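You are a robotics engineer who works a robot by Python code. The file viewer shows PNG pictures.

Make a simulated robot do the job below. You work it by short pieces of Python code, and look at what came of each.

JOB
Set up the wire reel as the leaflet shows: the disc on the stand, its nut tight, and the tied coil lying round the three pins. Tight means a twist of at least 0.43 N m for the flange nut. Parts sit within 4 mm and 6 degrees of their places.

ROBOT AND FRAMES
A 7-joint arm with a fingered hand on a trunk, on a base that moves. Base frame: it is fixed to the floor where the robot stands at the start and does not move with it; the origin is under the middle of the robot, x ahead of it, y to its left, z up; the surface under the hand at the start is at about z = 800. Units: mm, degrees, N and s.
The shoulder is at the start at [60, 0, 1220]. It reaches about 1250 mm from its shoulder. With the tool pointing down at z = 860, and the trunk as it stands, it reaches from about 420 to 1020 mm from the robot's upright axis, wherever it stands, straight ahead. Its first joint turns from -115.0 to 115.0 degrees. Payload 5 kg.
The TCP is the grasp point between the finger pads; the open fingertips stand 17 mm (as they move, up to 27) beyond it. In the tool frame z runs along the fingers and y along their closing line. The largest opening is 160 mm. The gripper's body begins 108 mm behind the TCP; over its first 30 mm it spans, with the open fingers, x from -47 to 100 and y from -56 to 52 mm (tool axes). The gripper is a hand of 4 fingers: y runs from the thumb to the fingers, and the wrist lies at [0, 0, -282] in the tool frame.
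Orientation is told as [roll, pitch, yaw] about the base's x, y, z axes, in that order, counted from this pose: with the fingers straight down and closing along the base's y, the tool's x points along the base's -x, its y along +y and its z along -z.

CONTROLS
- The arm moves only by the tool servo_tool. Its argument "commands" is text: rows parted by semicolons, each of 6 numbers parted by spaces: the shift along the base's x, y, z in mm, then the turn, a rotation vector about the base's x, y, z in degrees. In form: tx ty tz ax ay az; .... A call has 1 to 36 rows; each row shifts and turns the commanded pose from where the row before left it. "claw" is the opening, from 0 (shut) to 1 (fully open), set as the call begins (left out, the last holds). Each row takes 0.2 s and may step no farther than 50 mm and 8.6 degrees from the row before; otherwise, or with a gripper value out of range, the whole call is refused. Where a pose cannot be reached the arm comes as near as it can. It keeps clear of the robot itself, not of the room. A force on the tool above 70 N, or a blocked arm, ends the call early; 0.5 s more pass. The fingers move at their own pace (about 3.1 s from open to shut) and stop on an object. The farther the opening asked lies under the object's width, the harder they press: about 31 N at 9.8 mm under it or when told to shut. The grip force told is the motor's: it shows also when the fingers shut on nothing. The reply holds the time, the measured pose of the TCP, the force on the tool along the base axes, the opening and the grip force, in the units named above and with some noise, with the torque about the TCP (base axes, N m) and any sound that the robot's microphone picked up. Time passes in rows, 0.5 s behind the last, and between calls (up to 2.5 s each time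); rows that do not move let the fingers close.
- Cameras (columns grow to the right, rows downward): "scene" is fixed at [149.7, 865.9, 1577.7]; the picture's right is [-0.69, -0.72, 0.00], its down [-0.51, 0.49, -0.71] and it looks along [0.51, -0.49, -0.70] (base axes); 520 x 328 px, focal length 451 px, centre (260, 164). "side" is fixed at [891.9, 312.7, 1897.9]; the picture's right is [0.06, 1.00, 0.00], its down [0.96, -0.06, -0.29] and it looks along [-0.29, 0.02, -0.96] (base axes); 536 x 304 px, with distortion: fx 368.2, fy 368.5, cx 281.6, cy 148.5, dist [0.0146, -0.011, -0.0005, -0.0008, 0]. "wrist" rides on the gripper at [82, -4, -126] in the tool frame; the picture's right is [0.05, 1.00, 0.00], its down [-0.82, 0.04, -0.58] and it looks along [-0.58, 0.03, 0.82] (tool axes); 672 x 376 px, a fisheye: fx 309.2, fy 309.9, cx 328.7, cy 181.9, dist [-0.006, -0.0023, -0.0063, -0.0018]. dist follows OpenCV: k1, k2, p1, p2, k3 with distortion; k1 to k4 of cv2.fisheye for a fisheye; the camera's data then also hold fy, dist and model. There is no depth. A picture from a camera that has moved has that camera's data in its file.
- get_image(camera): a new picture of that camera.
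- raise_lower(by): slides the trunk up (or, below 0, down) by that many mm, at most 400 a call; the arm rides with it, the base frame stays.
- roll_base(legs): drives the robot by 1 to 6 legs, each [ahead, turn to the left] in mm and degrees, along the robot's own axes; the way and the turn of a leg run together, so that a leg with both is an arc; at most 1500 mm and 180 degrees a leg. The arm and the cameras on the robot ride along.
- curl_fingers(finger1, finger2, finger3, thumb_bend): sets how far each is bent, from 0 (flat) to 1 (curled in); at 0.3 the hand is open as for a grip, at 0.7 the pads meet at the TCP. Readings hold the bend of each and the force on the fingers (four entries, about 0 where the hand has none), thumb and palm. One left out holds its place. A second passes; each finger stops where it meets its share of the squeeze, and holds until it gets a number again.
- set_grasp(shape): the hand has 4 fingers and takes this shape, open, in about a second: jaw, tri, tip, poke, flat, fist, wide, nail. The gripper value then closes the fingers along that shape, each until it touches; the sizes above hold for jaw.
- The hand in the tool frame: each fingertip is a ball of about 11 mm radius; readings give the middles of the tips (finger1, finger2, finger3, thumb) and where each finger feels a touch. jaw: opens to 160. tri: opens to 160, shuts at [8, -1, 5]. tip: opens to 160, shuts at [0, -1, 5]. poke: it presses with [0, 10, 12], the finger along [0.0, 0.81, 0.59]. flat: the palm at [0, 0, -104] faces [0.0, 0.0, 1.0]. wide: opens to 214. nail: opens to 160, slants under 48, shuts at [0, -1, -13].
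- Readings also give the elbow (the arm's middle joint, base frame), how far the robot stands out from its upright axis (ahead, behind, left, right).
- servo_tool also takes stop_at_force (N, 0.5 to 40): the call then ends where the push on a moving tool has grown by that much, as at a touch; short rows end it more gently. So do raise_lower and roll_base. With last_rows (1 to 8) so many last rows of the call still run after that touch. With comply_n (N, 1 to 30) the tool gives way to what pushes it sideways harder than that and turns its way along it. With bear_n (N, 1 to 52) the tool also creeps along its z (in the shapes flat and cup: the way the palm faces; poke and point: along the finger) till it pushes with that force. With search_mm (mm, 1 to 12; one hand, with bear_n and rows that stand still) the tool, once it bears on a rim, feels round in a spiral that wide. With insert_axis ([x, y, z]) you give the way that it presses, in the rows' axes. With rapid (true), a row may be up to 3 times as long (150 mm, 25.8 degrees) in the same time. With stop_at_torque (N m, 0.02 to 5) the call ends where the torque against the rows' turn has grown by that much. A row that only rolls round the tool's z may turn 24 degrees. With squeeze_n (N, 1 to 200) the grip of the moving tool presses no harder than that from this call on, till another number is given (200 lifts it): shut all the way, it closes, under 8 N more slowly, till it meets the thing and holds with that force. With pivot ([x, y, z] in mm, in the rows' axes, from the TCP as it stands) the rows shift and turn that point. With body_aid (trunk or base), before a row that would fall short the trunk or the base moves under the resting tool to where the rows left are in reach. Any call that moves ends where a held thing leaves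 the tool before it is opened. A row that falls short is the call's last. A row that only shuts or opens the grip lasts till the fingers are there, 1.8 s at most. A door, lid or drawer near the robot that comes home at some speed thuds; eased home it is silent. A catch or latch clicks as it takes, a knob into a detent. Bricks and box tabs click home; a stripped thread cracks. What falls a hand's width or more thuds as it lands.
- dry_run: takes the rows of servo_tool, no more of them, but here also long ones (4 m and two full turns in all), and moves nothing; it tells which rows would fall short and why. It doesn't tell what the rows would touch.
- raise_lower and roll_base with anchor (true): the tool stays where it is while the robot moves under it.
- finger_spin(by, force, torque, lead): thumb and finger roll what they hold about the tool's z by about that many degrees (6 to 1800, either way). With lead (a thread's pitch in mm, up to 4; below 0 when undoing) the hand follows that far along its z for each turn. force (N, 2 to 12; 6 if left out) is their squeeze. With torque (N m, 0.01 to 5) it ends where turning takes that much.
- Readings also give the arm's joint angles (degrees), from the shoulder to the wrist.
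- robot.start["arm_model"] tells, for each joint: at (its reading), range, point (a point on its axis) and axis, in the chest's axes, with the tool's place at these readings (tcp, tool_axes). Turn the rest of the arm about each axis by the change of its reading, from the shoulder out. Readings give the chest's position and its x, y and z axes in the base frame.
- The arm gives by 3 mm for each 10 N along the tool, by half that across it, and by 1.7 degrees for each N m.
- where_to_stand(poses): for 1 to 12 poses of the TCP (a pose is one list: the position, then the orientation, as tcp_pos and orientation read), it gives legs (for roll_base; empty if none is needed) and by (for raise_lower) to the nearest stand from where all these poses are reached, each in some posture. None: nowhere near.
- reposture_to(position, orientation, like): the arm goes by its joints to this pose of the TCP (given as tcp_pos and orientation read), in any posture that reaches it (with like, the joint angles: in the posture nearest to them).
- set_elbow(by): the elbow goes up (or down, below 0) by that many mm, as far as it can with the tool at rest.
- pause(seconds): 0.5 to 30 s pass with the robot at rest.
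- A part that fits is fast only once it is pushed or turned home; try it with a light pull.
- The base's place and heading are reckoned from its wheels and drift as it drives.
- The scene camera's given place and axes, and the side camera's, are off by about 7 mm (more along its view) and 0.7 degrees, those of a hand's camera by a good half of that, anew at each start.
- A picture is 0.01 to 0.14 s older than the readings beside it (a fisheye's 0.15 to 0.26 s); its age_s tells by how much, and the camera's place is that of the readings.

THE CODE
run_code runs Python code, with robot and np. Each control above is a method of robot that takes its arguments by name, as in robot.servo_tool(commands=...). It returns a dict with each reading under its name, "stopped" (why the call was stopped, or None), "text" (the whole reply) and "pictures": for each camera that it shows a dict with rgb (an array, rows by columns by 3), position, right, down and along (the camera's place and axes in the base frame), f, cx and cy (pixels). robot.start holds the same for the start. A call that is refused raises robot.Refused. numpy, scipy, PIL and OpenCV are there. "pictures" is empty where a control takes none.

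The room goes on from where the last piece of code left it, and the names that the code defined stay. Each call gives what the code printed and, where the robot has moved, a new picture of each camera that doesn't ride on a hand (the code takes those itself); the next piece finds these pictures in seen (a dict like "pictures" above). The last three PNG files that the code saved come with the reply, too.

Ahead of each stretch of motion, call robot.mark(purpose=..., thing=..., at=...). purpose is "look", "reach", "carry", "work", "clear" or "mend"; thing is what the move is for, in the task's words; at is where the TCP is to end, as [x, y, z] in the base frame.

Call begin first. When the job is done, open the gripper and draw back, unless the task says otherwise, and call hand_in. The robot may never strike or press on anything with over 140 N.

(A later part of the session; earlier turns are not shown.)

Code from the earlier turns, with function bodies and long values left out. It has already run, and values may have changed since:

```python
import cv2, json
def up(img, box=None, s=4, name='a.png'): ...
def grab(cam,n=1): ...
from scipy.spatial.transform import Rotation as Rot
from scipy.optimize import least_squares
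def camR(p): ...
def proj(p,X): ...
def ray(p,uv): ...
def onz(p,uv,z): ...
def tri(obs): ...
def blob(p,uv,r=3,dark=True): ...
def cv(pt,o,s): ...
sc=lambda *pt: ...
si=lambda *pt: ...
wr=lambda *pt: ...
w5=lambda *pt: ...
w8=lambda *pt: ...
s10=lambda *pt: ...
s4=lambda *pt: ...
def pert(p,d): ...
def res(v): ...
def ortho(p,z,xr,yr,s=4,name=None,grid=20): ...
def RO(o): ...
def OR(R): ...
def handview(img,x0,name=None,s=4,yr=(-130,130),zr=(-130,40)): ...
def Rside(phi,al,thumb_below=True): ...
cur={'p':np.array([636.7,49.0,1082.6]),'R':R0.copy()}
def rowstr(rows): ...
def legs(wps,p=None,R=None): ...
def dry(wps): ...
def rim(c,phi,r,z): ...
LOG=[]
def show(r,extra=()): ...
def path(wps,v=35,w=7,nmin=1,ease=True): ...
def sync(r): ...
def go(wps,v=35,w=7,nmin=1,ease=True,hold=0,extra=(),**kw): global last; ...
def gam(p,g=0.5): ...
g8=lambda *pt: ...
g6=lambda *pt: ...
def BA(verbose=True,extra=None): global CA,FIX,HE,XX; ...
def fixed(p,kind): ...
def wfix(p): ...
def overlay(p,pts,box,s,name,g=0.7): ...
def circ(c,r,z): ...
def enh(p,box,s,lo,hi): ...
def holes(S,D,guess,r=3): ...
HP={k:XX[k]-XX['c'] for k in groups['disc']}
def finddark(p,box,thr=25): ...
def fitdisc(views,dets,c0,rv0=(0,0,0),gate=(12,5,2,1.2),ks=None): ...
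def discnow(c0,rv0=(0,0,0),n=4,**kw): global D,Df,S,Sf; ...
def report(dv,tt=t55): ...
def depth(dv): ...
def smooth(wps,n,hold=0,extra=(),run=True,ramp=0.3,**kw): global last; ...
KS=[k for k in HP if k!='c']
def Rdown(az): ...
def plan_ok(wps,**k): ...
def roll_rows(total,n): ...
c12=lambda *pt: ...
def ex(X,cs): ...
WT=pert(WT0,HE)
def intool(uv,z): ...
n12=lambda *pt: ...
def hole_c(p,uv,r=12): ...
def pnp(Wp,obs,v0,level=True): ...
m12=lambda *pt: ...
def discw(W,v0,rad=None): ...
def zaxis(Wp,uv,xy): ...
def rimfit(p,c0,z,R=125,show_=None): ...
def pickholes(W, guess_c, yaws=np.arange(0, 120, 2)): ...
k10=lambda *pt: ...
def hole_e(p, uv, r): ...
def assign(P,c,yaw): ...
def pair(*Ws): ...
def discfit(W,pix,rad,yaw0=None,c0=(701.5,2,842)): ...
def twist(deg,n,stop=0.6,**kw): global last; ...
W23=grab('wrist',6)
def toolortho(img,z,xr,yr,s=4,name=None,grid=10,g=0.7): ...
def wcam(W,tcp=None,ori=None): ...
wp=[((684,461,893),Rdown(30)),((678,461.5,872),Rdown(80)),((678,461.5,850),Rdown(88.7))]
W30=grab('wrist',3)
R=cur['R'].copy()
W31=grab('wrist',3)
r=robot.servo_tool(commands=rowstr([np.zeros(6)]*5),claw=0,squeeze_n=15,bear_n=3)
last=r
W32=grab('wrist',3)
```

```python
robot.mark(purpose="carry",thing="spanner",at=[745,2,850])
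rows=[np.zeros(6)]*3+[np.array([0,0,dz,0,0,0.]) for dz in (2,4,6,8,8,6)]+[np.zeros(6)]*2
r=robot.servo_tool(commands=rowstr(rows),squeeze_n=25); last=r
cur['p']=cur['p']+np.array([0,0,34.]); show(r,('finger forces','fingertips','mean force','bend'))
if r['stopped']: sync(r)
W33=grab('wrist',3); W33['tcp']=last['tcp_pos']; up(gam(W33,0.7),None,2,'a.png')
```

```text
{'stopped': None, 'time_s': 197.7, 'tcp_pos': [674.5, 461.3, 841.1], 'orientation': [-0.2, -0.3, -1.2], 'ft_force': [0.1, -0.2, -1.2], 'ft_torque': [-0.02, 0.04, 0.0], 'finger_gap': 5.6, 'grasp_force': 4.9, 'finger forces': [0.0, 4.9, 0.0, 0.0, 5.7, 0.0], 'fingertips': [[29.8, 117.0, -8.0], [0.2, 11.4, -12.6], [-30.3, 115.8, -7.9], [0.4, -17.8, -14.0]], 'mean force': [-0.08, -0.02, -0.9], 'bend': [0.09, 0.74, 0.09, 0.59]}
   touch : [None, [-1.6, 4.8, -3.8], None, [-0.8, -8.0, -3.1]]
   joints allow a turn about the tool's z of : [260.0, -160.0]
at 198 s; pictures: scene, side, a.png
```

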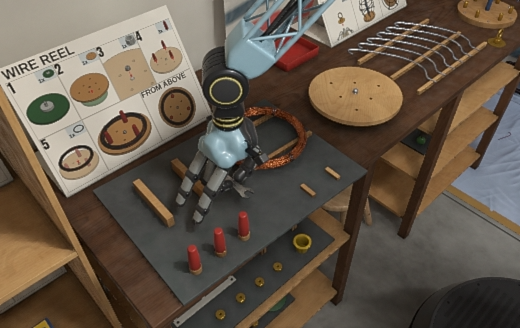

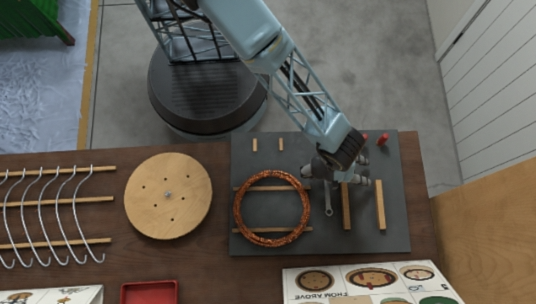

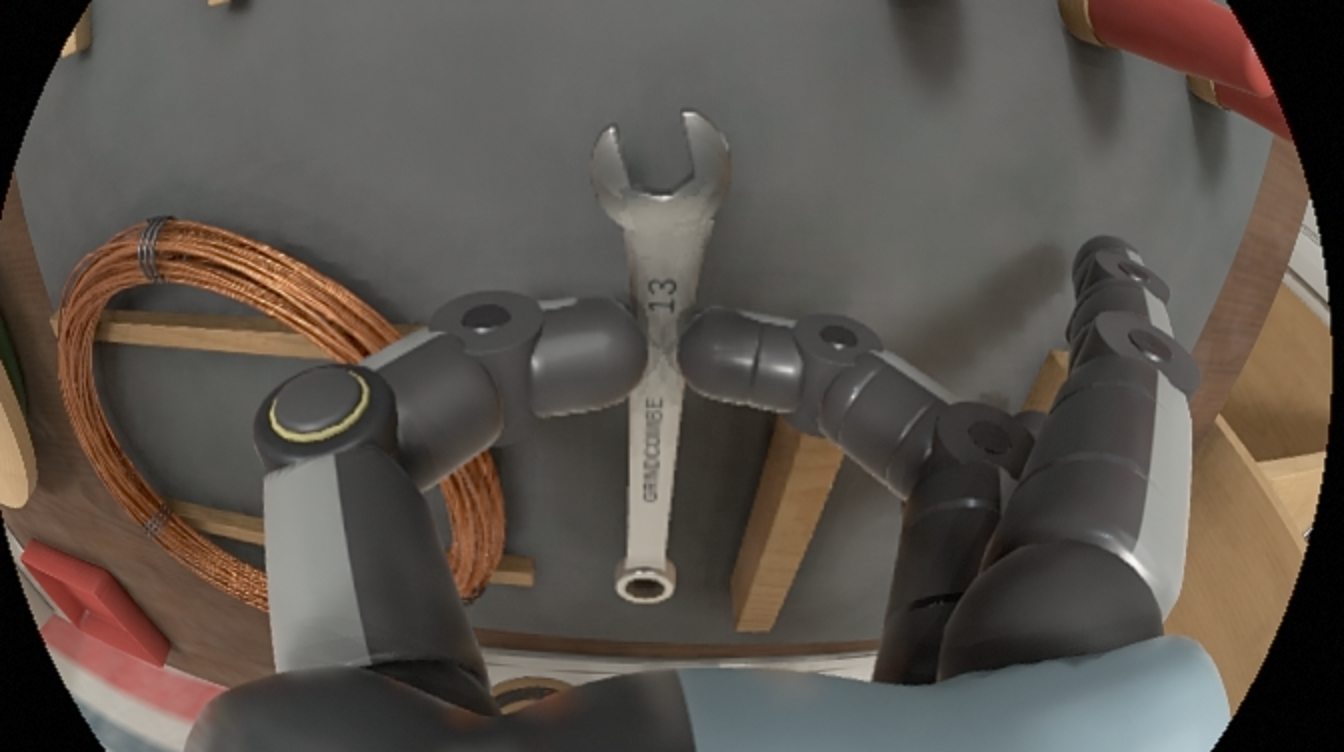

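```python
for L in LOG:
    if L.get('shape') in('nail','fingers'):
        print(L['time_s'],L['shape'],L['tcp_pos'],L['finger_gap'],L['grasp_force'],L.get('finger forces'),L.get('bend'),L.get('touch'))
print(last['text'])
```

```text
23.2 fingers [688.9, 533.1, 880.0] 67.9 2.7 [0.0, 2.1, 0.0, 0.0, 3.3, 0.0] [0.55, 0.79, 0.55, 0.58] [None, [3.1, -14.7, -3.9], None, [-0.7, -26.9, 2.5]]
26.3 fingers [672.9, 492.6, 881.3] 67.9 2.6 [0.0, 1.8, 0.0, 0.0, 3.4, 0.0] [0.55, 0.79, 0.55, 0.58] [None, [2.3, -15.5, -4.0], None, [-1.3, -26.5, 3.7]]
27.3 fingers [678.5, 486.7, 882.4] 68.5 2.5 [0.0, 2.0, 0.0, 0.0, 3.5, 0.1] [0.55, 0.79, 0.55, 0.58] [None, [2.6, -16.2, -5.7], None, [-0.8, -27.5, 3.1]]
35.0 fingers [673.5, 483.9, 899.6] 29.3 25.9 [6.8, 9.2, 8.2, 0.1, 27.6, 0.0] [0.76, 0.77, 0.77, 0.64] [[31.3, -9.6, -4.0], [0.1, -11.1, -4.1], [-29.6, -11.5, -4.4], [-0.3, -23.0, 7.7]]
43.3 fingers [596.4, -40.0, 901.4] 29.2 25.6 [6.8, 9.2, 8.2, 0.0, 27.8, 0.1] [0.76, 0.77, 0.77, 0.64] [[31.4, -9.4, -4.8], [-0.2, -10.4, -5.2], [-30.6, -12.3, -5.0], [-0.1, -22.7, 6.6]]
45.4 fingers [596.6, -39.4, 877.9] 29.2 26.3 [7.0, 9.3, 8.4, 0.1, 28.5, 0.1] [0.76, 0.77, 0.77, 0.64] [[30.8, -10.1, -4.2], [0.1, -11.0, -5.4], [-30.6, -11.8, -5.0], [-0.2, -22.6, 6.5]]
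47.2 fingers [599.2, -38.5, 877.7] 29.1 25.7 [7.0, 9.0, 8.1, 0.1, 26.9, 0.0] [0.76, 0.77, 0.77, 0.64] [[30.4, -11.0, -3.4], [0.3, -11.5, -4.2], [-29.5, -12.1, -4.9], [0.2, -23.2, 6.9]]
55.8 fingers [580.0, 288.9, 938.0] 40.1 0.0 [0.0, 0.1, 0.0, 0.0, 0.0, 0.0] [0.76, 0.79, 0.79, 0.55] None
60.6 nail [579.7, 291.2, 851.4] 25.0 0.0 [0.1, 0.0, 0.0, 0.0, 0.0, 0.1] [0.02, 0.69, 0.04, 0.54] None
65.0 nail [582.8, 291.5, 813.5] 25.0 0.0 [0.1, 0.0, 0.0, 0.0, 0.0, 0.1] [0.02, 0.69, 0.02, 0.54] None
70.9 nail [580.3, 290.8, 867.7] 5.2 5.0 [0.1, 4.0, 0.0, 0.1, 4.2, 0.0] [0.23, 0.74, 0.23, 0.58] [None, [0.2, 3.9, -5.1], None, [-0.1, -8.8, -3.0]]
74.2 nail [698.8, 2.7, 864.4] 5.2 5.2 [0.0, 4.0, 0.1, 0.1, 4.1, 0.0] [0.23, 0.74, 0.23, 0.58] [None, [-0.6, 3.5, -3.6], None, [0.5, -8.8, -3.5]]
75.1 nail [699.6, 3.0, 856.7] 5.3 4.7 [0.1, 4.5, 0.0, 0.1, 4.5, 0.0] [0.23, 0.74, 0.23, 0.58] [None, [0.6, 4.3, -2.9], None, [1.6, -9.3, -3.2]]
166.6 nail [752.2, 451.1, 910.7] 30.8 0.0 [0.0, 0.0, 0.0, 0.0, 0.0, 0.1] [0.01, 0.67, 0.01, 0.53] None
179.2 fingers [749.5, 452.1, 828.6] 121.6 0.0 [0.0, 0.0, 0.1, 0.0, 0.1, 0.0] [0.05, 0.71, 0.0, 0.7] None
182.6 fingers [713.3, 457.1, 827.9] 129.9 0.1 [0.0, 0.0, 0.0, 0.1, 0.0, 0.1] [0.0, 0.71, 0.0, 0.7] None
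184.9 fingers [697.3, 456.0, 898.0] 127.9 0.0 [0.0, 0.0, 0.0, 0.0, 0.1, 0.0] [0.0, 0.71, 0.0, 0.7] None
190.6 nail [674.7, 461.3, 846.9] 22.0 0.0 [0.1, 0.1, 0.0, 0.0, 0.0, 0.1] [0.01, 0.7, 0.02, 0.54] None
193.4 nail [676.0, 459.6, 807.4] 22.5 0.1 [0.1, 1.6, 0.0, 0.0, 0.6, 0.0] [0.01, 0.7, 0.02, 0.54] [None, [1.7, 18.5, -2.8], None, [0.1, -24.1, -1.7]]
time_s: 197.7
tcp_pos: [674.5, 461.3, 841.1]
orientation: [-0.2, -0.3, -1.2]
ft_force: [0.1, -0.2, -1.2]
mean force: [-0.08, -0.02, -0.9]
ft_torque: [-0.02, 0.04, 0.0]
finger_gap: 5.6
grasp_force: 4.9
shape: nail
bend: [0.09, 0.74, 0.09, 0.59]
finger forces: [0.0, 4.9, 0.0, 0.0, 5.7, 0.0]
fingertips: [[29.8, 117.0, -8.0], [0.2, 11.4, -12.6], [-30.3, 115.8, -7.9], [0.4, -17.8, -14.0]]
touch: [-, [-1.6, 4.8, -3.8], -, [-0.8, -8.0, -3.1]]
joint angles: [-26.6, 58.4, 16.1, 83.7, -21.6, 40.8, -37.1]
elbow: [455.1, 210.2, 1445.7]
joints allow a turn about the tool's z of: [260.0, -160.0]
trunk travel left (down, up): [-574.0, 416.0]
robot x, y, heading: [2.4, 2.1, -0.1]
stands out: [741.0, 310.0, 592.0, 350.0]
chest position: [-0.5, 0.4, 1219.1]
chest axes: [[1.0, 0.0, -0.0002], [0.0, 1.0, -0.0003], [0.0002, 0.0003, 1.0]]
at 198 s; pictures: none, as the robot has not moved
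```

```python
r=robot.servo_tool(commands=rowstr([np.zeros(6)]*4),claw=0,squeeze_n=200); last=r; show(r,('finger forces','fingertips','mean force','bend'))
W34=grab('wrist',3); W34['tcp']=last['tcp_pos']; up(gam(W34,0.7),None,2,'a.png')
```

```text
{'stopped': None, 'time_s': 198.6, 'tcp_pos': [674.5, 461.4, 840.9], 'orientation': [-0.2, -0.2, -1.2], 'ft_force': [-0.8, -0.7, -0.5], 'ft_torque': [-0.02, 0.0, -0.03], 'finger_gap': 5.5, 'grasp_force': 5.2, 'finger forces': [0.0, 5.9, 0.1, 0.0, 6.3, 0.1], 'fingertips': [[29.8, 117.0, -8.0], [0.2, 11.4, -12.6], [-30.4, 116.0, -9.1], [0.0, -17.5, -14.2]], 'mean force': [-0.09, -0.03, -0.48], 'bend': [0.09, 0.74, 0.1, 0.59]}
   touch : [None, [-0.9, 5.5, -4.4], None, [-1.5, -8.6, -3.2]]
   joints allow a turn about the tool's z of : [260.0, -160.0]
at 199 s; pictures: scene, side, a.png
```

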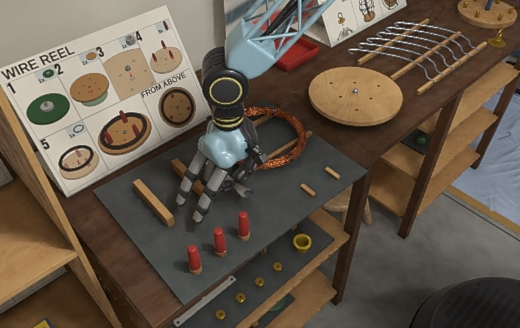

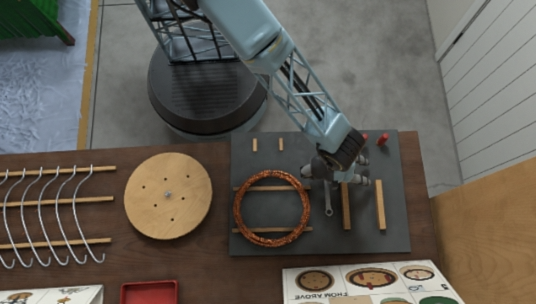

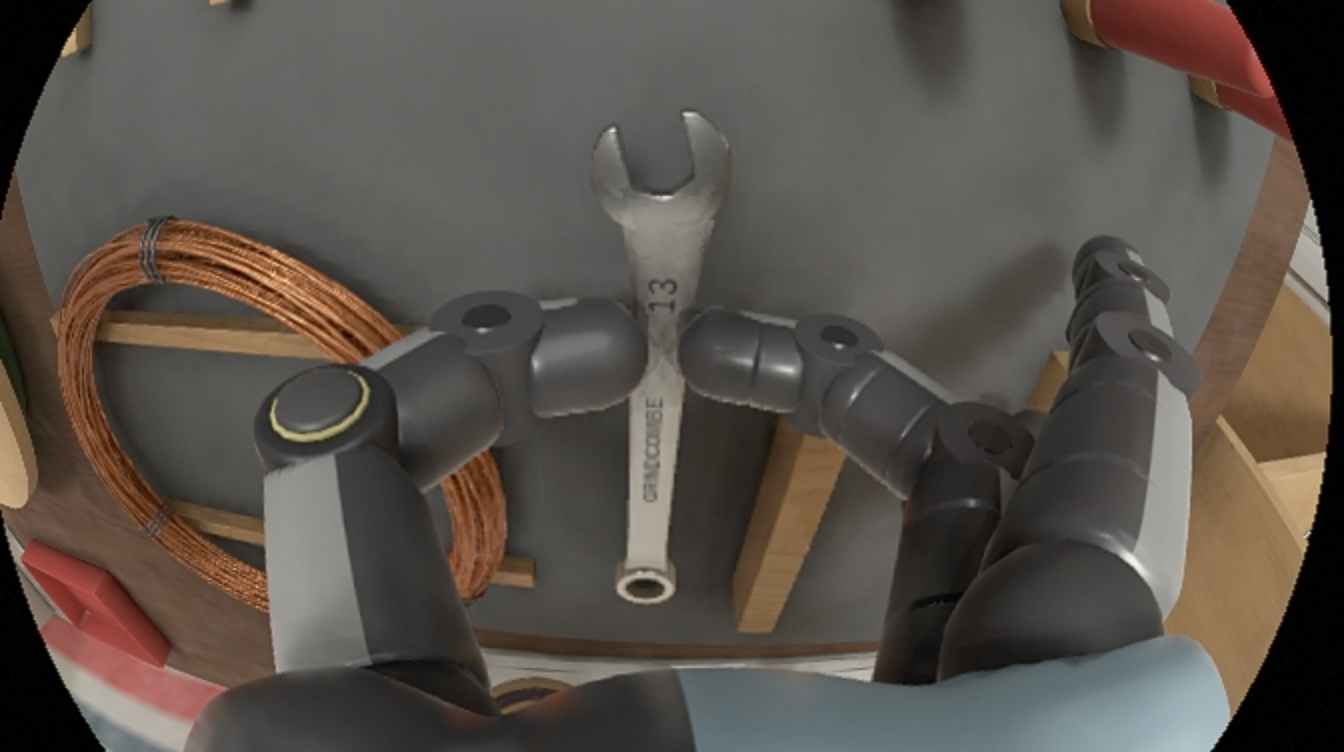

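```python
toolortho(W34['rgb'],-4.5,(10,70),(-35,30),12,'a.png',5,0.8)
print(W23['tcp'], W23.get('ori'), W23['position'])
C23=wcam(W23,W23['tcp'],[0,0,85.4]); C23['rgb']=gam(W23,0.9)
ortho(C23,850,(675,730),(-25,30),14,'b.png',5)
up(gam(W23,0.8),(280,90,390,200),8,'c.png')
```

```text
(array([699.1,   2.8, 863.6]), array([[-0.08, -1.  ,  0.01],
       [-1.  ,  0.08, -0.01],
       [ 0.01, -0.01, -1.  ]])) None [696.8 -80.  988.9]
Traceback (most recent call last):
  File "code89", line 4, in <module>
    C23=wcam(W23,W23['tcp'],[0,0,85.4]); C23['rgb']=gam(W23,0.9)
  File "code81", line 3, in wcam
    tcp=np.array(last['tcp_pos'] if tcp is None else tcp,float); Rm=RO(last['orientation'] if ori is None else ori)
ValueError: setting an array element with a sequence. The requested array has an inhomogeneous shape after 2 dimensions. The detected shape was (2, 3) + inhomogeneous part.
at 199 s; pictures: a.png
```

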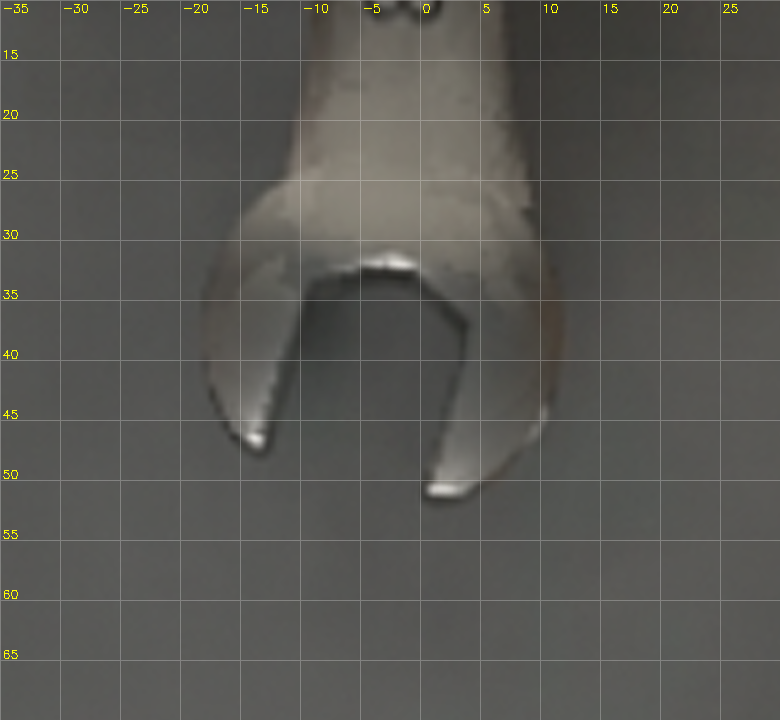

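```python
def wcam2(W,tcp,Rm):
    p=dict(WT); p['rgb']=W['rgb']; p['position']=np.array(tcp,float)+Rm@np.array(WT['position'])
    for k in ('right','down','along'): p[k]=Rm@np.array(WT[k])
    return p
C23=wcam2(W23,*W23['tcp']); C23['rgb']=gam(W23,0.9)
ortho(C23,848,(675,730),(-25,30),14,'b.png',5)
uv=proj(C23,[700,2,848])[0]; print(uv)
up(gam(W23,0.9),(int(uv[0])-25,int(uv[1])-25,int(uv[0])+25,int(uv[1])+25),16,'c.png')
```

```text
[330.7  140.27]
at 199 s; pictures: b.png, c.png
```

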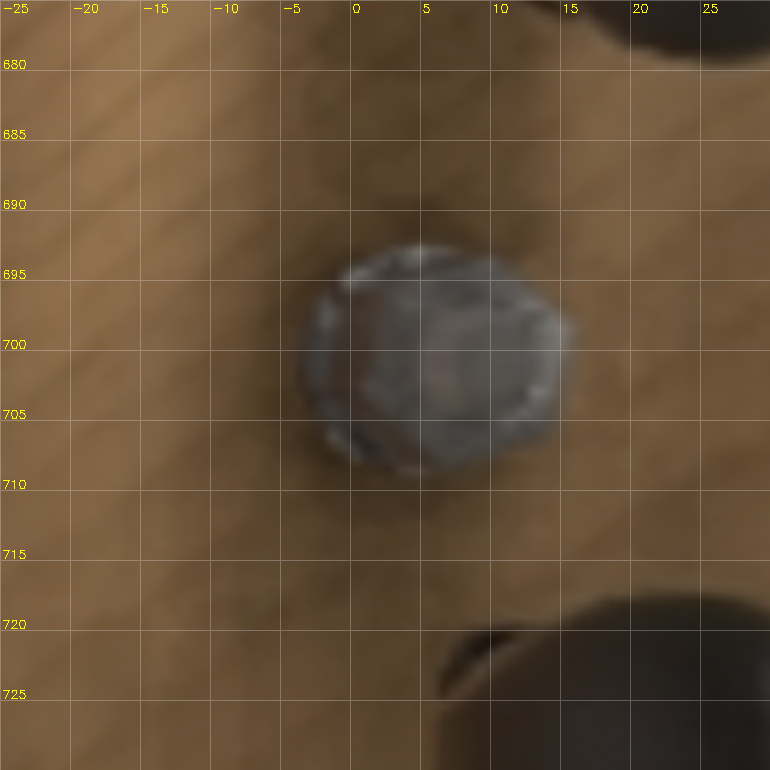

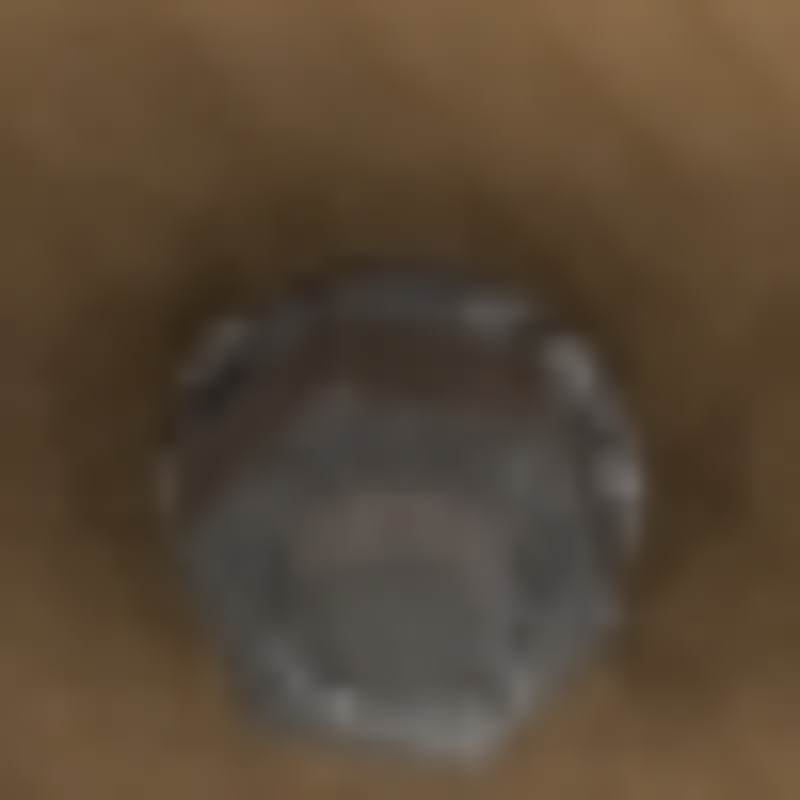

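```python
Ry=lambda a: Rot.from_euler('y',a,degrees=True).as_matrix()
Rx=lambda a: Rot.from_euler('x',a,degrees=True).as_matrix()
Rz=lambda a: Rot.from_euler('z',a,degrees=True).as_matrix()
RS=Rdown(64.5)@Ry(-2.3)
robot.mark(purpose="carry",thing="spanner",at=[738,-11,843])
wp=[((678,455,872),Rdown(88)),((700,380,888),Rdown(83)@Ry(-1)),((748,80,880),Rdown(68)@Ry(-2)),((759,-8,863),RS),((759.5,-15.3,852),RS)]
smooth(wp,26,run=False,hold=3)
r=smooth(wp,26,hold=3,extra=('finger forces','fingertips','joint angles'))
W35=grab('wrist',4); W35['tcp']=last['tcp_pos']; W35['ori']=last['orientation']; up(gam(W35,0.8),None,2,'a.png')
```

```text
max step (np.float64(28.5389961920353), np.float64(1.5702216993265954)) every row is in reach
{'stopped': None, 'time_s': 204.5, 'tcp_pos': [760.0, -14.8, 851.0], 'orientation': [-0.7, -2.2, -25.4], 'ft_force': [-1.3, -0.2, -1.2], 'ft_torque': [0.02, 0.06, 0.04], 'finger_gap': 5.5, 'grasp_force': 5.2, 'finger forces': [0.1, 6.6, 0.0, 0.1, 7.1, 0.0], 'fingertips': [[29.8, 117.0, -8.0], [0.2, 11.4, -12.6], [-30.4, 116.0, -9.1], [0.0, -17.5, -14.2]], 'joint angles': [8.3, 51.1, 10.6, 97.8, -19.1, 31.2, -50.0]}
   mean force : [-0.53, 0.04, -1.15]
   touch : [None, [-0.9, 4.5, -3.1], None, [-1.8, -9.3, -3.5]]
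   joints allow a turn about the tool's z of : [280.0, -150.0]
  cmd [759.5 -15.3 852. ] [  0.   -2.3 -25.5]
at 205 s; pictures: scene, side, a.png
```

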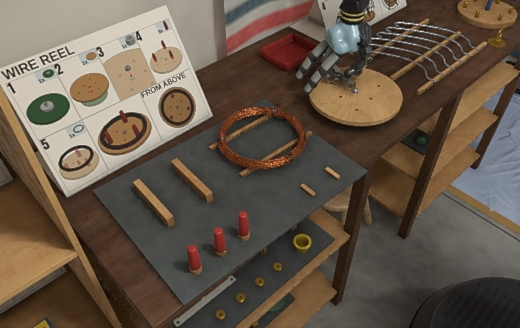

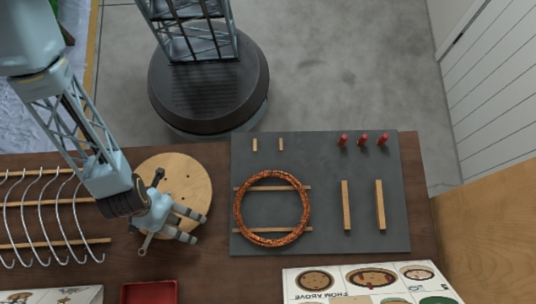

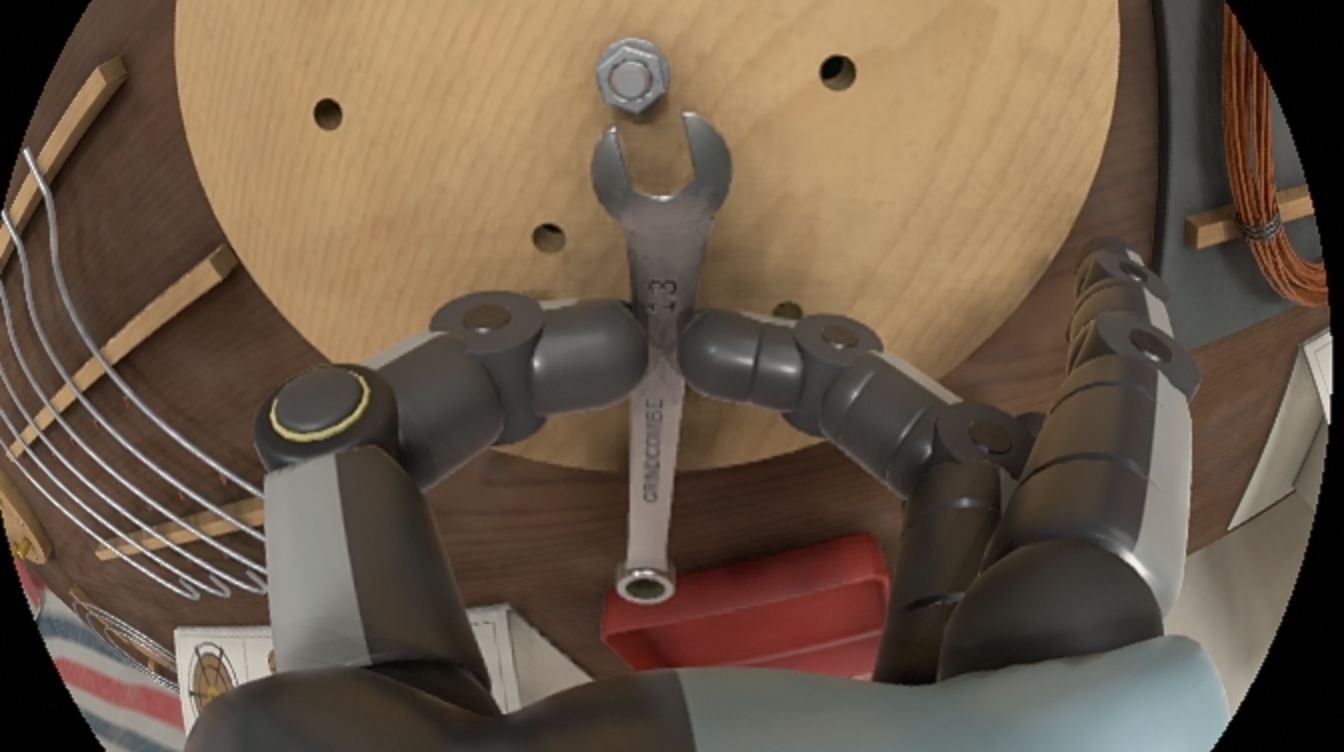

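```python
print(HP,KS)
W35=grab('wrist',8); W35['tcp']=last['tcp_pos']; W35['ori']=last['orientation']
toolortho(W35['rgb'],-1.5,(25,80),(-30,20),16,'a.png',5,1.0)
up(gam(W35,1.0),(285,10,375,120),9,'b.png')
```

```text
{'c': array([0., 0., 0.]), 'o_far': array([74.63, -3.26,  0.  ]), 'o_r': array([-40.14, -63.  ,   0.  ]), 'o_l': array([-34.49,  66.26,   0.  ]), 'i_near': array([-45.76,   2.  ,   0.  ]), 'i_r': array([ 21.15, -40.63,   0.  ]), 'i_l': array([24.61, 38.63,  0.  ])} ['o_far', 'o_r', 'o_l', 'i_near', 'i_r', 'i_l']
at 205 s; pictures: a.png, b.png
```

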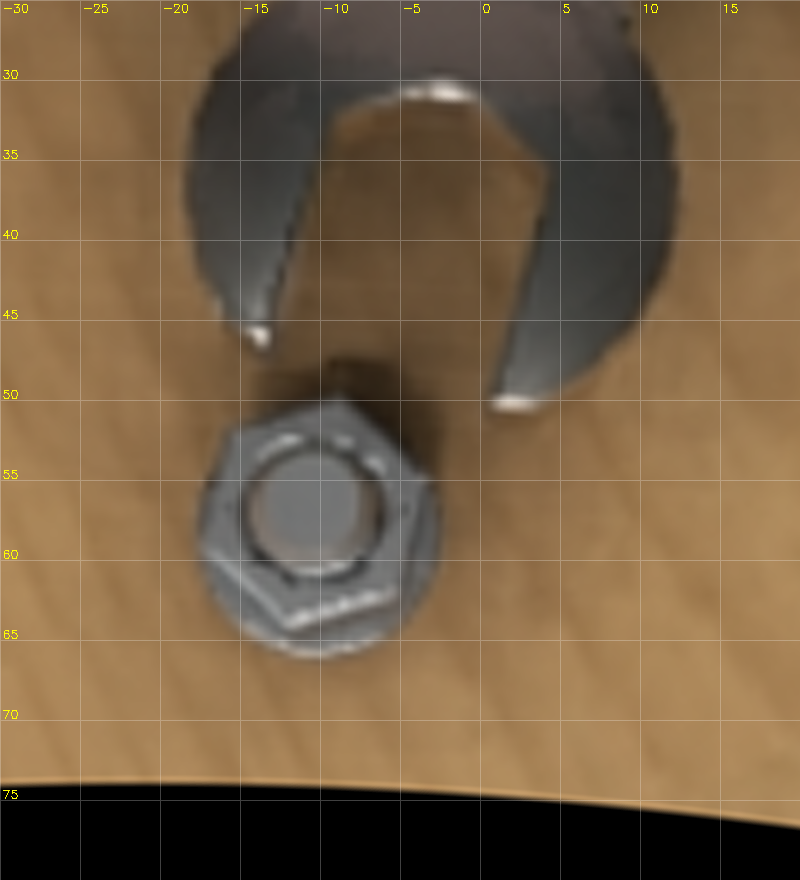

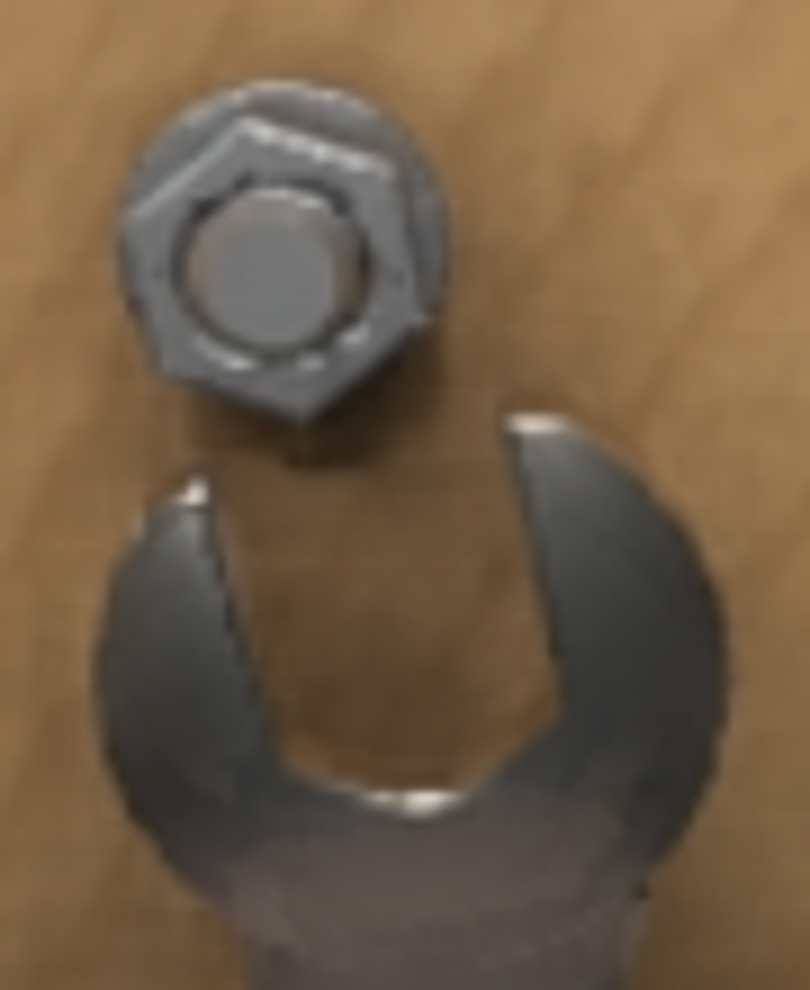

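```python
r=robot.curl_fingers(finger1=0,finger3=0); last=r; show(r,('finger forces','fingertips','bend'))
W36=grab('wrist',4); up(gam(W36,0.8),None,2,'a.png')
```

```text
{'stopped': None, 'time_s': 205.4, 'tcp_pos': [760.0, -14.8, 851.0], 'orientation': [-0.7, -2.2, -25.4], 'ft_force': [0.5, -0.1, -1.4], 'ft_torque': [0.01, 0.0, -0.01], 'finger_gap': 130.5, 'grasp_force': 6.1, 'finger forces': [0.0, 6.2, 0.0, 0.1, 6.0, 0.1], 'fingertips': [[30.2, 125.0, -14.7], [0.2, 11.4, -12.6], [-30.3, 125.0, -16.3], [-0.3, -16.8, -12.6]], 'bend': [0.0, 0.74, 0.02, 0.59]}
   mean force : [0.44, 0.03, -1.08]
   touch : [None, [-1.1, 5.3, -3.1], None, [-1.0, -9.1, -3.8]]
at 205 s; pictures: scene, side, a.png
```

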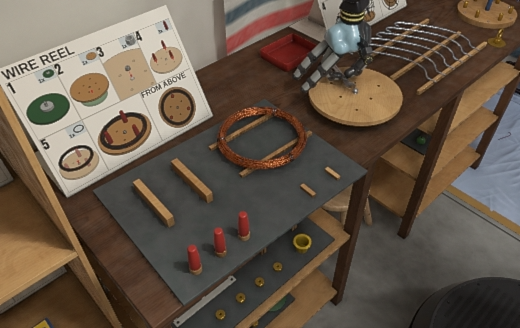

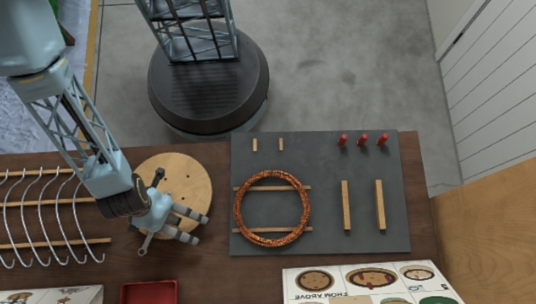

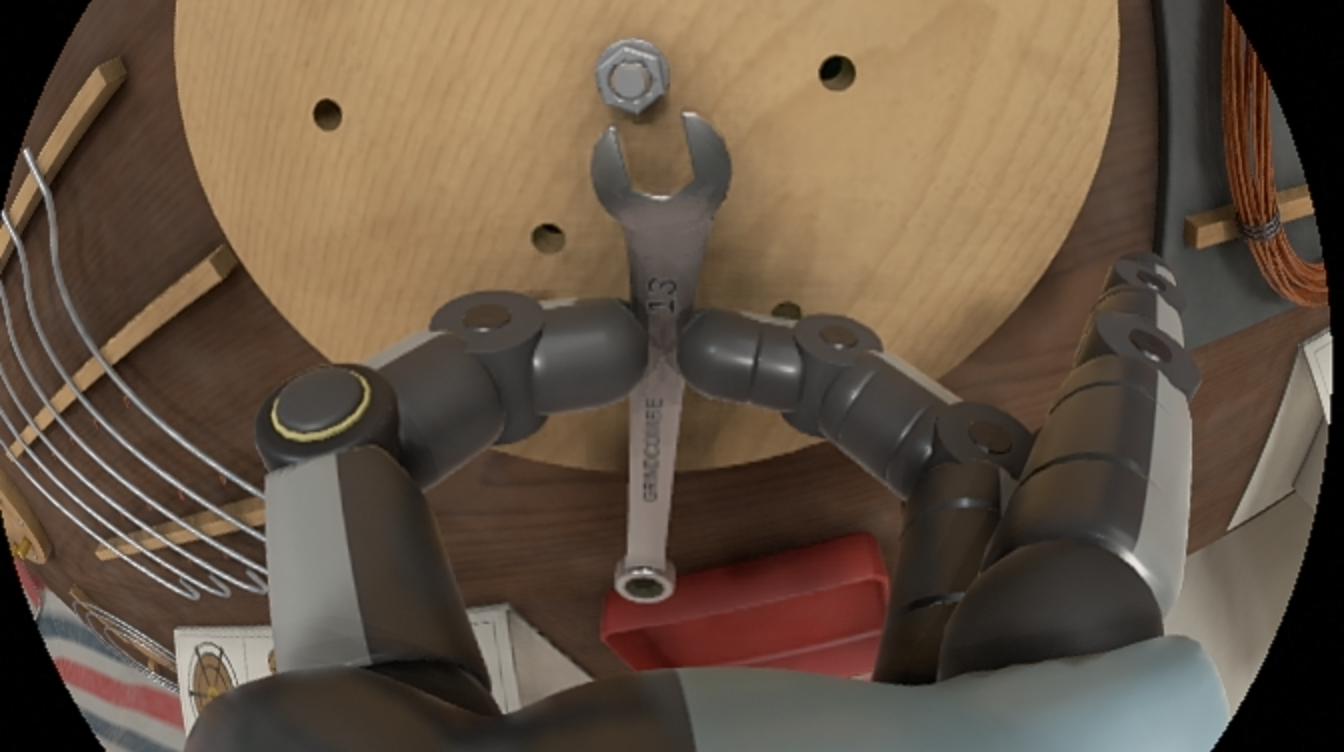

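```python
Rh=Rdown(64.5)
d=Rh@np.array([3.0,-3.0,7.0])
r=go([(cur['p']+d,RS)],v=2.5,ease=False,hold=3,extra=('finger forces','mean force'))
W37=grab('wrist',6); W37['tcp']=last['tcp_pos']; W37['ori']=last['orientation']
toolortho(W37['rgb'],-8.5,(25,80),(-30,20),16,'a.png',5,1.0)
```

```text
{'stopped': None, 'time_s': 206.9, 'tcp_pos': [756.2, -16.9, 844.4], 'orientation': [-0.7, -2.2, -25.4], 'ft_force': [-0.1, 0.3, -0.8], 'ft_torque': [0.01, 0.04, -0.01], 'finger_gap': 130.5, 'grasp_force': 6.0, 'finger forces': [0.0, 6.1, 0.1, 0.0, 5.8, 0.0], 'mean force': [0.19, -0.08, -0.63]}
   touch : [None, [-1.2, 5.1, -3.0], None, [-1.3, -9.8, -3.3]]
   joints allow a turn about the tool's z of : [280.0, -150.0]
  cmd [755.5  -16.72 845.  ] [  0.   -2.3 -25.5]
at 207 s; pictures: scene, side, a.png
```

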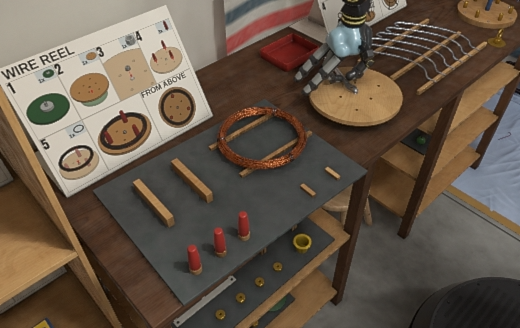

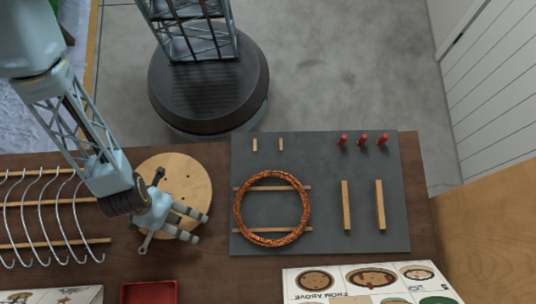

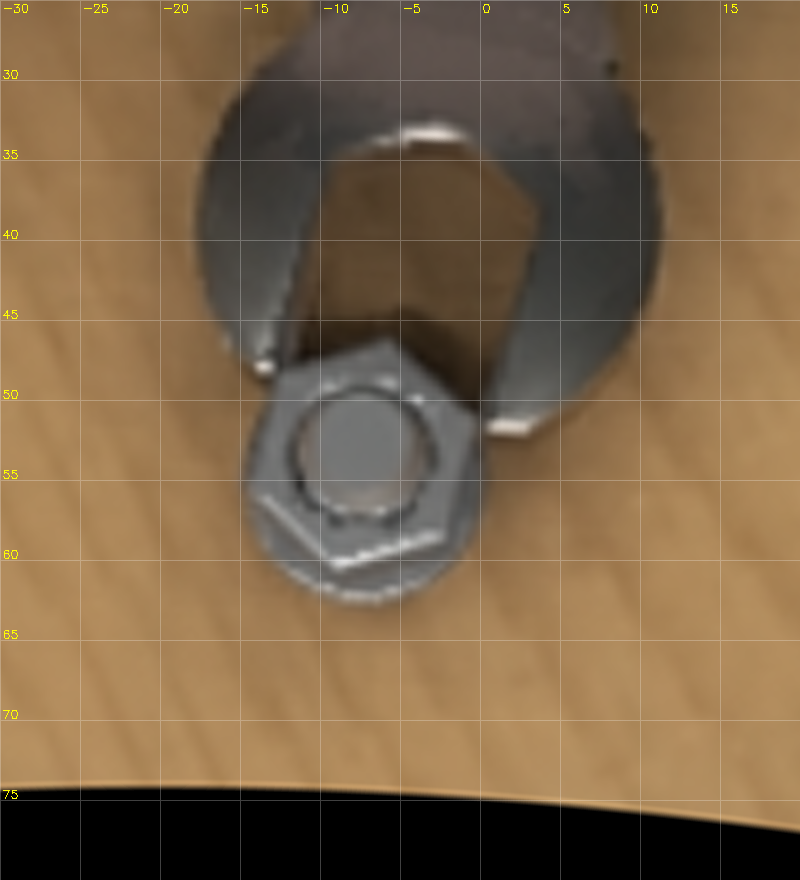

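```python
robot.mark(purpose="work",thing="flange nut (tighten with the spanner)",at=[743,-14,844])
d=Rh@np.array([13.3,-3.45,0.6])
r=go([(cur['p']+d,RS)],v=2.5,ease=False,hold=3,stop_at_force=2.5,extra=('finger forces','mean force'))
W38=grab('wrist',6); W38['tcp']=last['tcp_pos']; W38['ori']=last['orientation']
toolortho(W38['rgb'],-8.5,(15,70),(-30,20),16,'a.png',5,1.0)
```

```text
{'stopped': "stopped in row 3: the force on the tool changed by as much as was asked; the commanded pose now lies on the row's line, as far along as the tool got", 'time_s': 207.9, 'tcp_pos': [755.1, -17.2, 843.7], 'orientation': [-0.7, -2.2, -25.4], 'ft_force': [0.0, 0.6, -0.5], 'ft_torque': [0.02, 0.07, 0.01], 'finger_gap': 130.8, 'grasp_force': 6.5, 'finger forces': [0.0, 7.0, 0.0, 0.1, 6.6, 0.0], 'mean force': None}
   touch : [None, [-1.2, 4.5, -2.3], None, [-2.1, -8.9, -2.4]]
   joints allow a turn about the tool's z of : [280.0, -150.0]
   stopped in row 3 : the force on the tool changed by as much as was asked; the commanded pose now lies on the row's line, as far along as the tool got
  cmd [755.1 -17.2 843.7] [ -0.7  -2.2 -25.4]
at 208 s; pictures: scene, side, a.png
```

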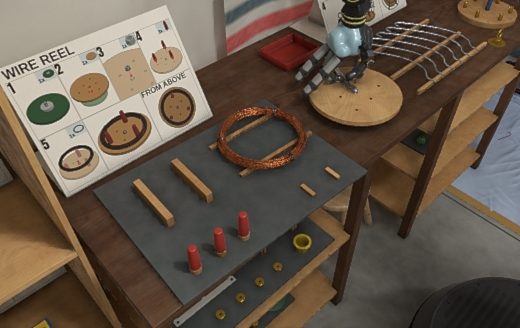

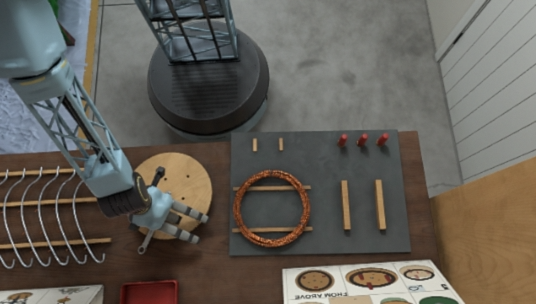

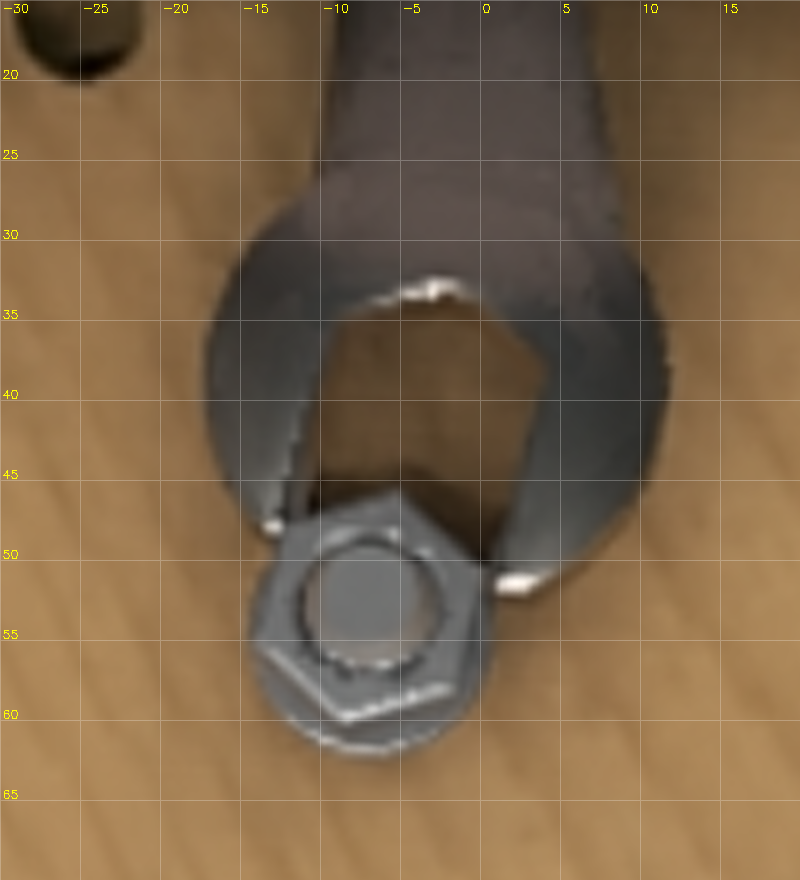

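```python
up(gam(W38,0.8),None,2,'a.png')
```

```text
at 208 s; pictures: a.png
```

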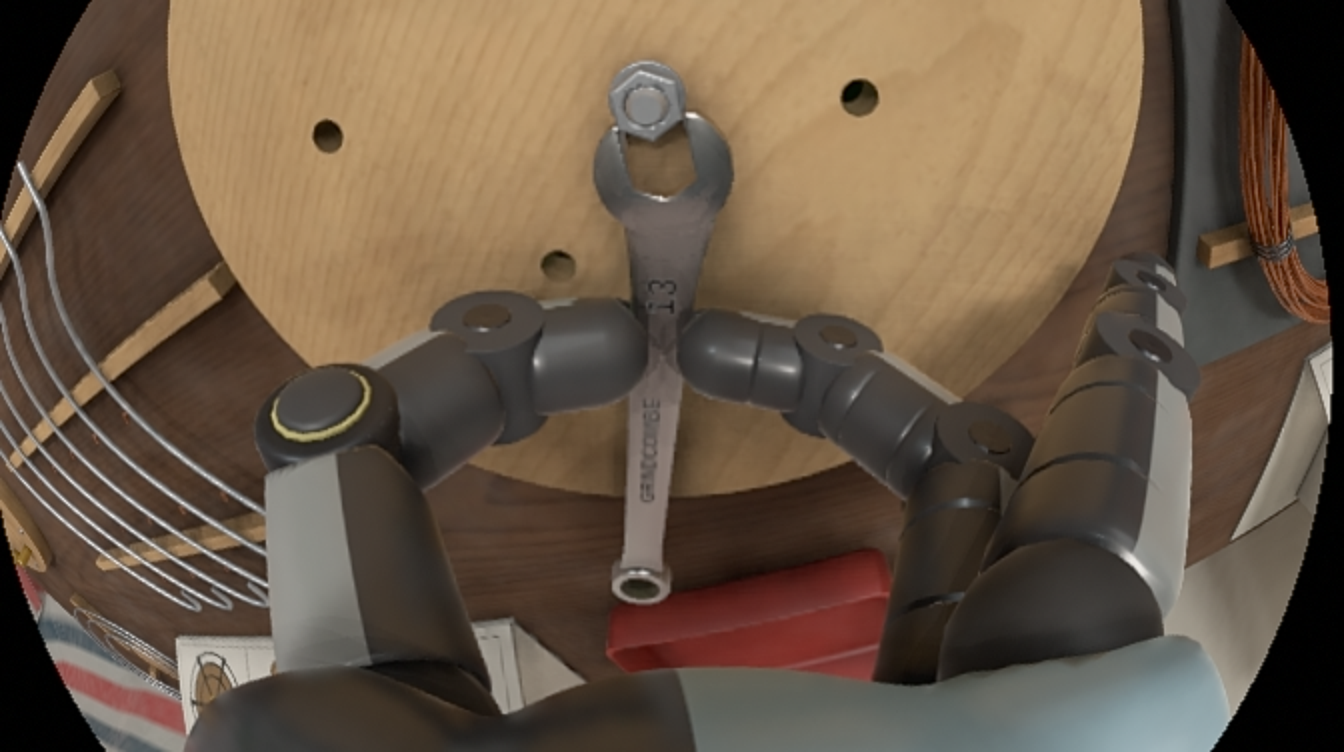

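```python
def discpose(W,pix,rad,tcp,ori,c0=(701.5,2.2,842.5),yaw0=13,level=0.5,verbose=True):
    Cw=wcam2(W,tcp,RO(ori)); Cw['frgb']=W['frgb']
    cs=[hole_e(W,u,r_) for u,r_ in zip(pix,rad)]; P=onz(Cw,cs,c0[2]); ks=assign(P,c0,yaw0)
    HPs=np.array([HP[k] for k in ks])
    # rim points
    ang=np.radians(np.arange(0,360,3)); rs=np.arange(117,133,0.25); g=W['frgb'][...,0].astype(np.float32); RP=[]
    for a in ang:
        X=np.stack([c0[0]+rs*np.cos(a),c0[1]+rs*np.sin(a),np.full(len(rs),c0[2])],1); uv=proj(Cw,X).astype(np.float32)
        if uv[:,1].min()<3 or uv[:,1].max()>372 or uv[:,0].min()<20 or uv[:,0].max()>650: continue
        v=cv2.remap(g,uv[None,:,0],uv[None,:,1],cv2.INTER_LINEAR)[0]; b=cv2.remap(W['frgb'][...,2].astype(np.float32),uv[None,:,0],uv[None,:,1],cv2.INTER_LINEAR)[0]
        if v[:8].mean()>90 and v[:8].mean()>1.5*b[:8].mean() and v[:8].mean()>1.6*v[-8:].mean() and v[-8:].mean()>1.25*b[-8:].mean():
            h=(v[:8].mean()+v[-8:].mean())/2; i=np.argmax(v<h); t=(v[i-1]-h)/(v[i-1]-v[i]+1e-6); RP.append(uv[i-1]+(uv[i]-uv[i-1])*t)
    RP=np.array(RP); rr=ray(Cw,RP) if len(RP) else None
    def f(v):
        Rd=Rot.from_rotvec(np.radians([v[3],v[4],0]))*Rot.from_euler('z',v[5],degrees=True); n=Rd.apply([0,0,1])
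        r1=(proj(Cw,v[:3]+Rd.apply(HPs))-np.array(cs)).ravel()/0.3
        r2=[]
        if rr is not None:
            t=((v[:3]-Cw['position'])@n)/(rr@n); Q=Cw['position']+rr*t[:,None]; r2=(np.linalg.norm(Q-v[:3],axis=1)-125)/0.8
        return np.r_[r1,r2,v[3:5]/level]
    s=least_squares(f,np.r_[c0,0,0,yaw0],loss='cauchy',f_scale=1.5)
    if verbose: print('disc',s.x,ks,'nrim',len(RP),'res',(s.fun[:2*len(ks)]*0.3).round(1),'rim rms',np.sqrt(np.mean(s.fun[2*len(ks):-2]**2))*0.8 if len(RP) else None)
    return s.x
v38=discpose(W38,[(164,68),(279,132.5),(429.5,48.5)],[12,13,14],W38['tcp'],W38['ori'])
v35=discpose(W35,[(164,57),(274,118.5),(418.5,36)],[12,13,14],W35['tcp'],W35['ori'])
v38b=discpose(W38,[(164,68),(279,132.5),(429.5,48.5)],[12,13,14],W38['tcp'],W38['ori'],level=10)
```

```text
disc [703.79  -1.08 842.96   0.04   0.23  12.65] ['o_r', 'i_r', 'i_l'] nrim 44 res [ 0.2 -0.   0.1 -0.1 -0.5  0. ] rim rms 0.9715478297822968
disc [703.95  -0.3  842.64  -0.01   0.27  12.64] ['o_r', 'i_r', 'i_l'] nrim 42 res [ 0.3 -0.   0.1 -0.2 -0.5  0.1] rim rms 0.978030952216384
disc [703.8   -1.08 842.96   0.04   0.24  12.65] ['o_r', 'i_r', 'i_l'] nrim 44 res [ 0.2 -0.   0.1 -0.1 -0.5  0.1] rim rms 0.9711968849392083
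at 208 s; pictures: none, as the robot has not moved
```

```python
Rc=cur['R'].copy(); p0=cur['p'].copy()
a=p0+Rh@np.array([-0.4,-0.25,-2.2]); b=a+Rh@np.array([13.4,-3.2,0])
rows=legs([(a,Rc)])+[np.zeros(6)]+[np.r_[(b-a)/7,0,0,0]]*7+[np.zeros(6)]*3
r=robot.servo_tool(commands=rowstr(rows),stop_at_force=2.5); last=r; sync(r); show(r,('finger forces','mean force'))
W39=grab('wrist',6); W39['tcp']=last['tcp_pos']; W39['ori']=last['orientation']
toolortho(W39['rgb'],-7,(15,70),(-30,20),16,'a.png',5,1.0)
```

```text
{'stopped': "stopped in row 4: the force on the tool changed by as much as was asked; the commanded pose now lies on the row's line, as far along as the tool got", 'time_s': 209.3, 'tcp_pos': [755.3, -16.2, 845.4], 'orientation': [-0.7, -2.2, -25.4], 'ft_force': [0.6, -0.4, -0.9], 'ft_torque': [-0.03, 0.0, 0.0], 'finger_gap': 130.8, 'grasp_force': 7.6, 'finger forces': [0.0, 7.1, 0.0, 0.0, 8.2, 0.0], 'mean force': None}
   touch : [None, [-0.1, 4.7, -3.4], None, [-0.7, -9.2, -3.2]]
   joints allow a turn about the tool's z of : [280.0, -150.0]
   stopped in row 4 : the force on the tool changed by as much as was asked; the commanded pose now lies on the row's line, as far along as the tool got
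at 209 s; pictures: scene, side, a.png
```

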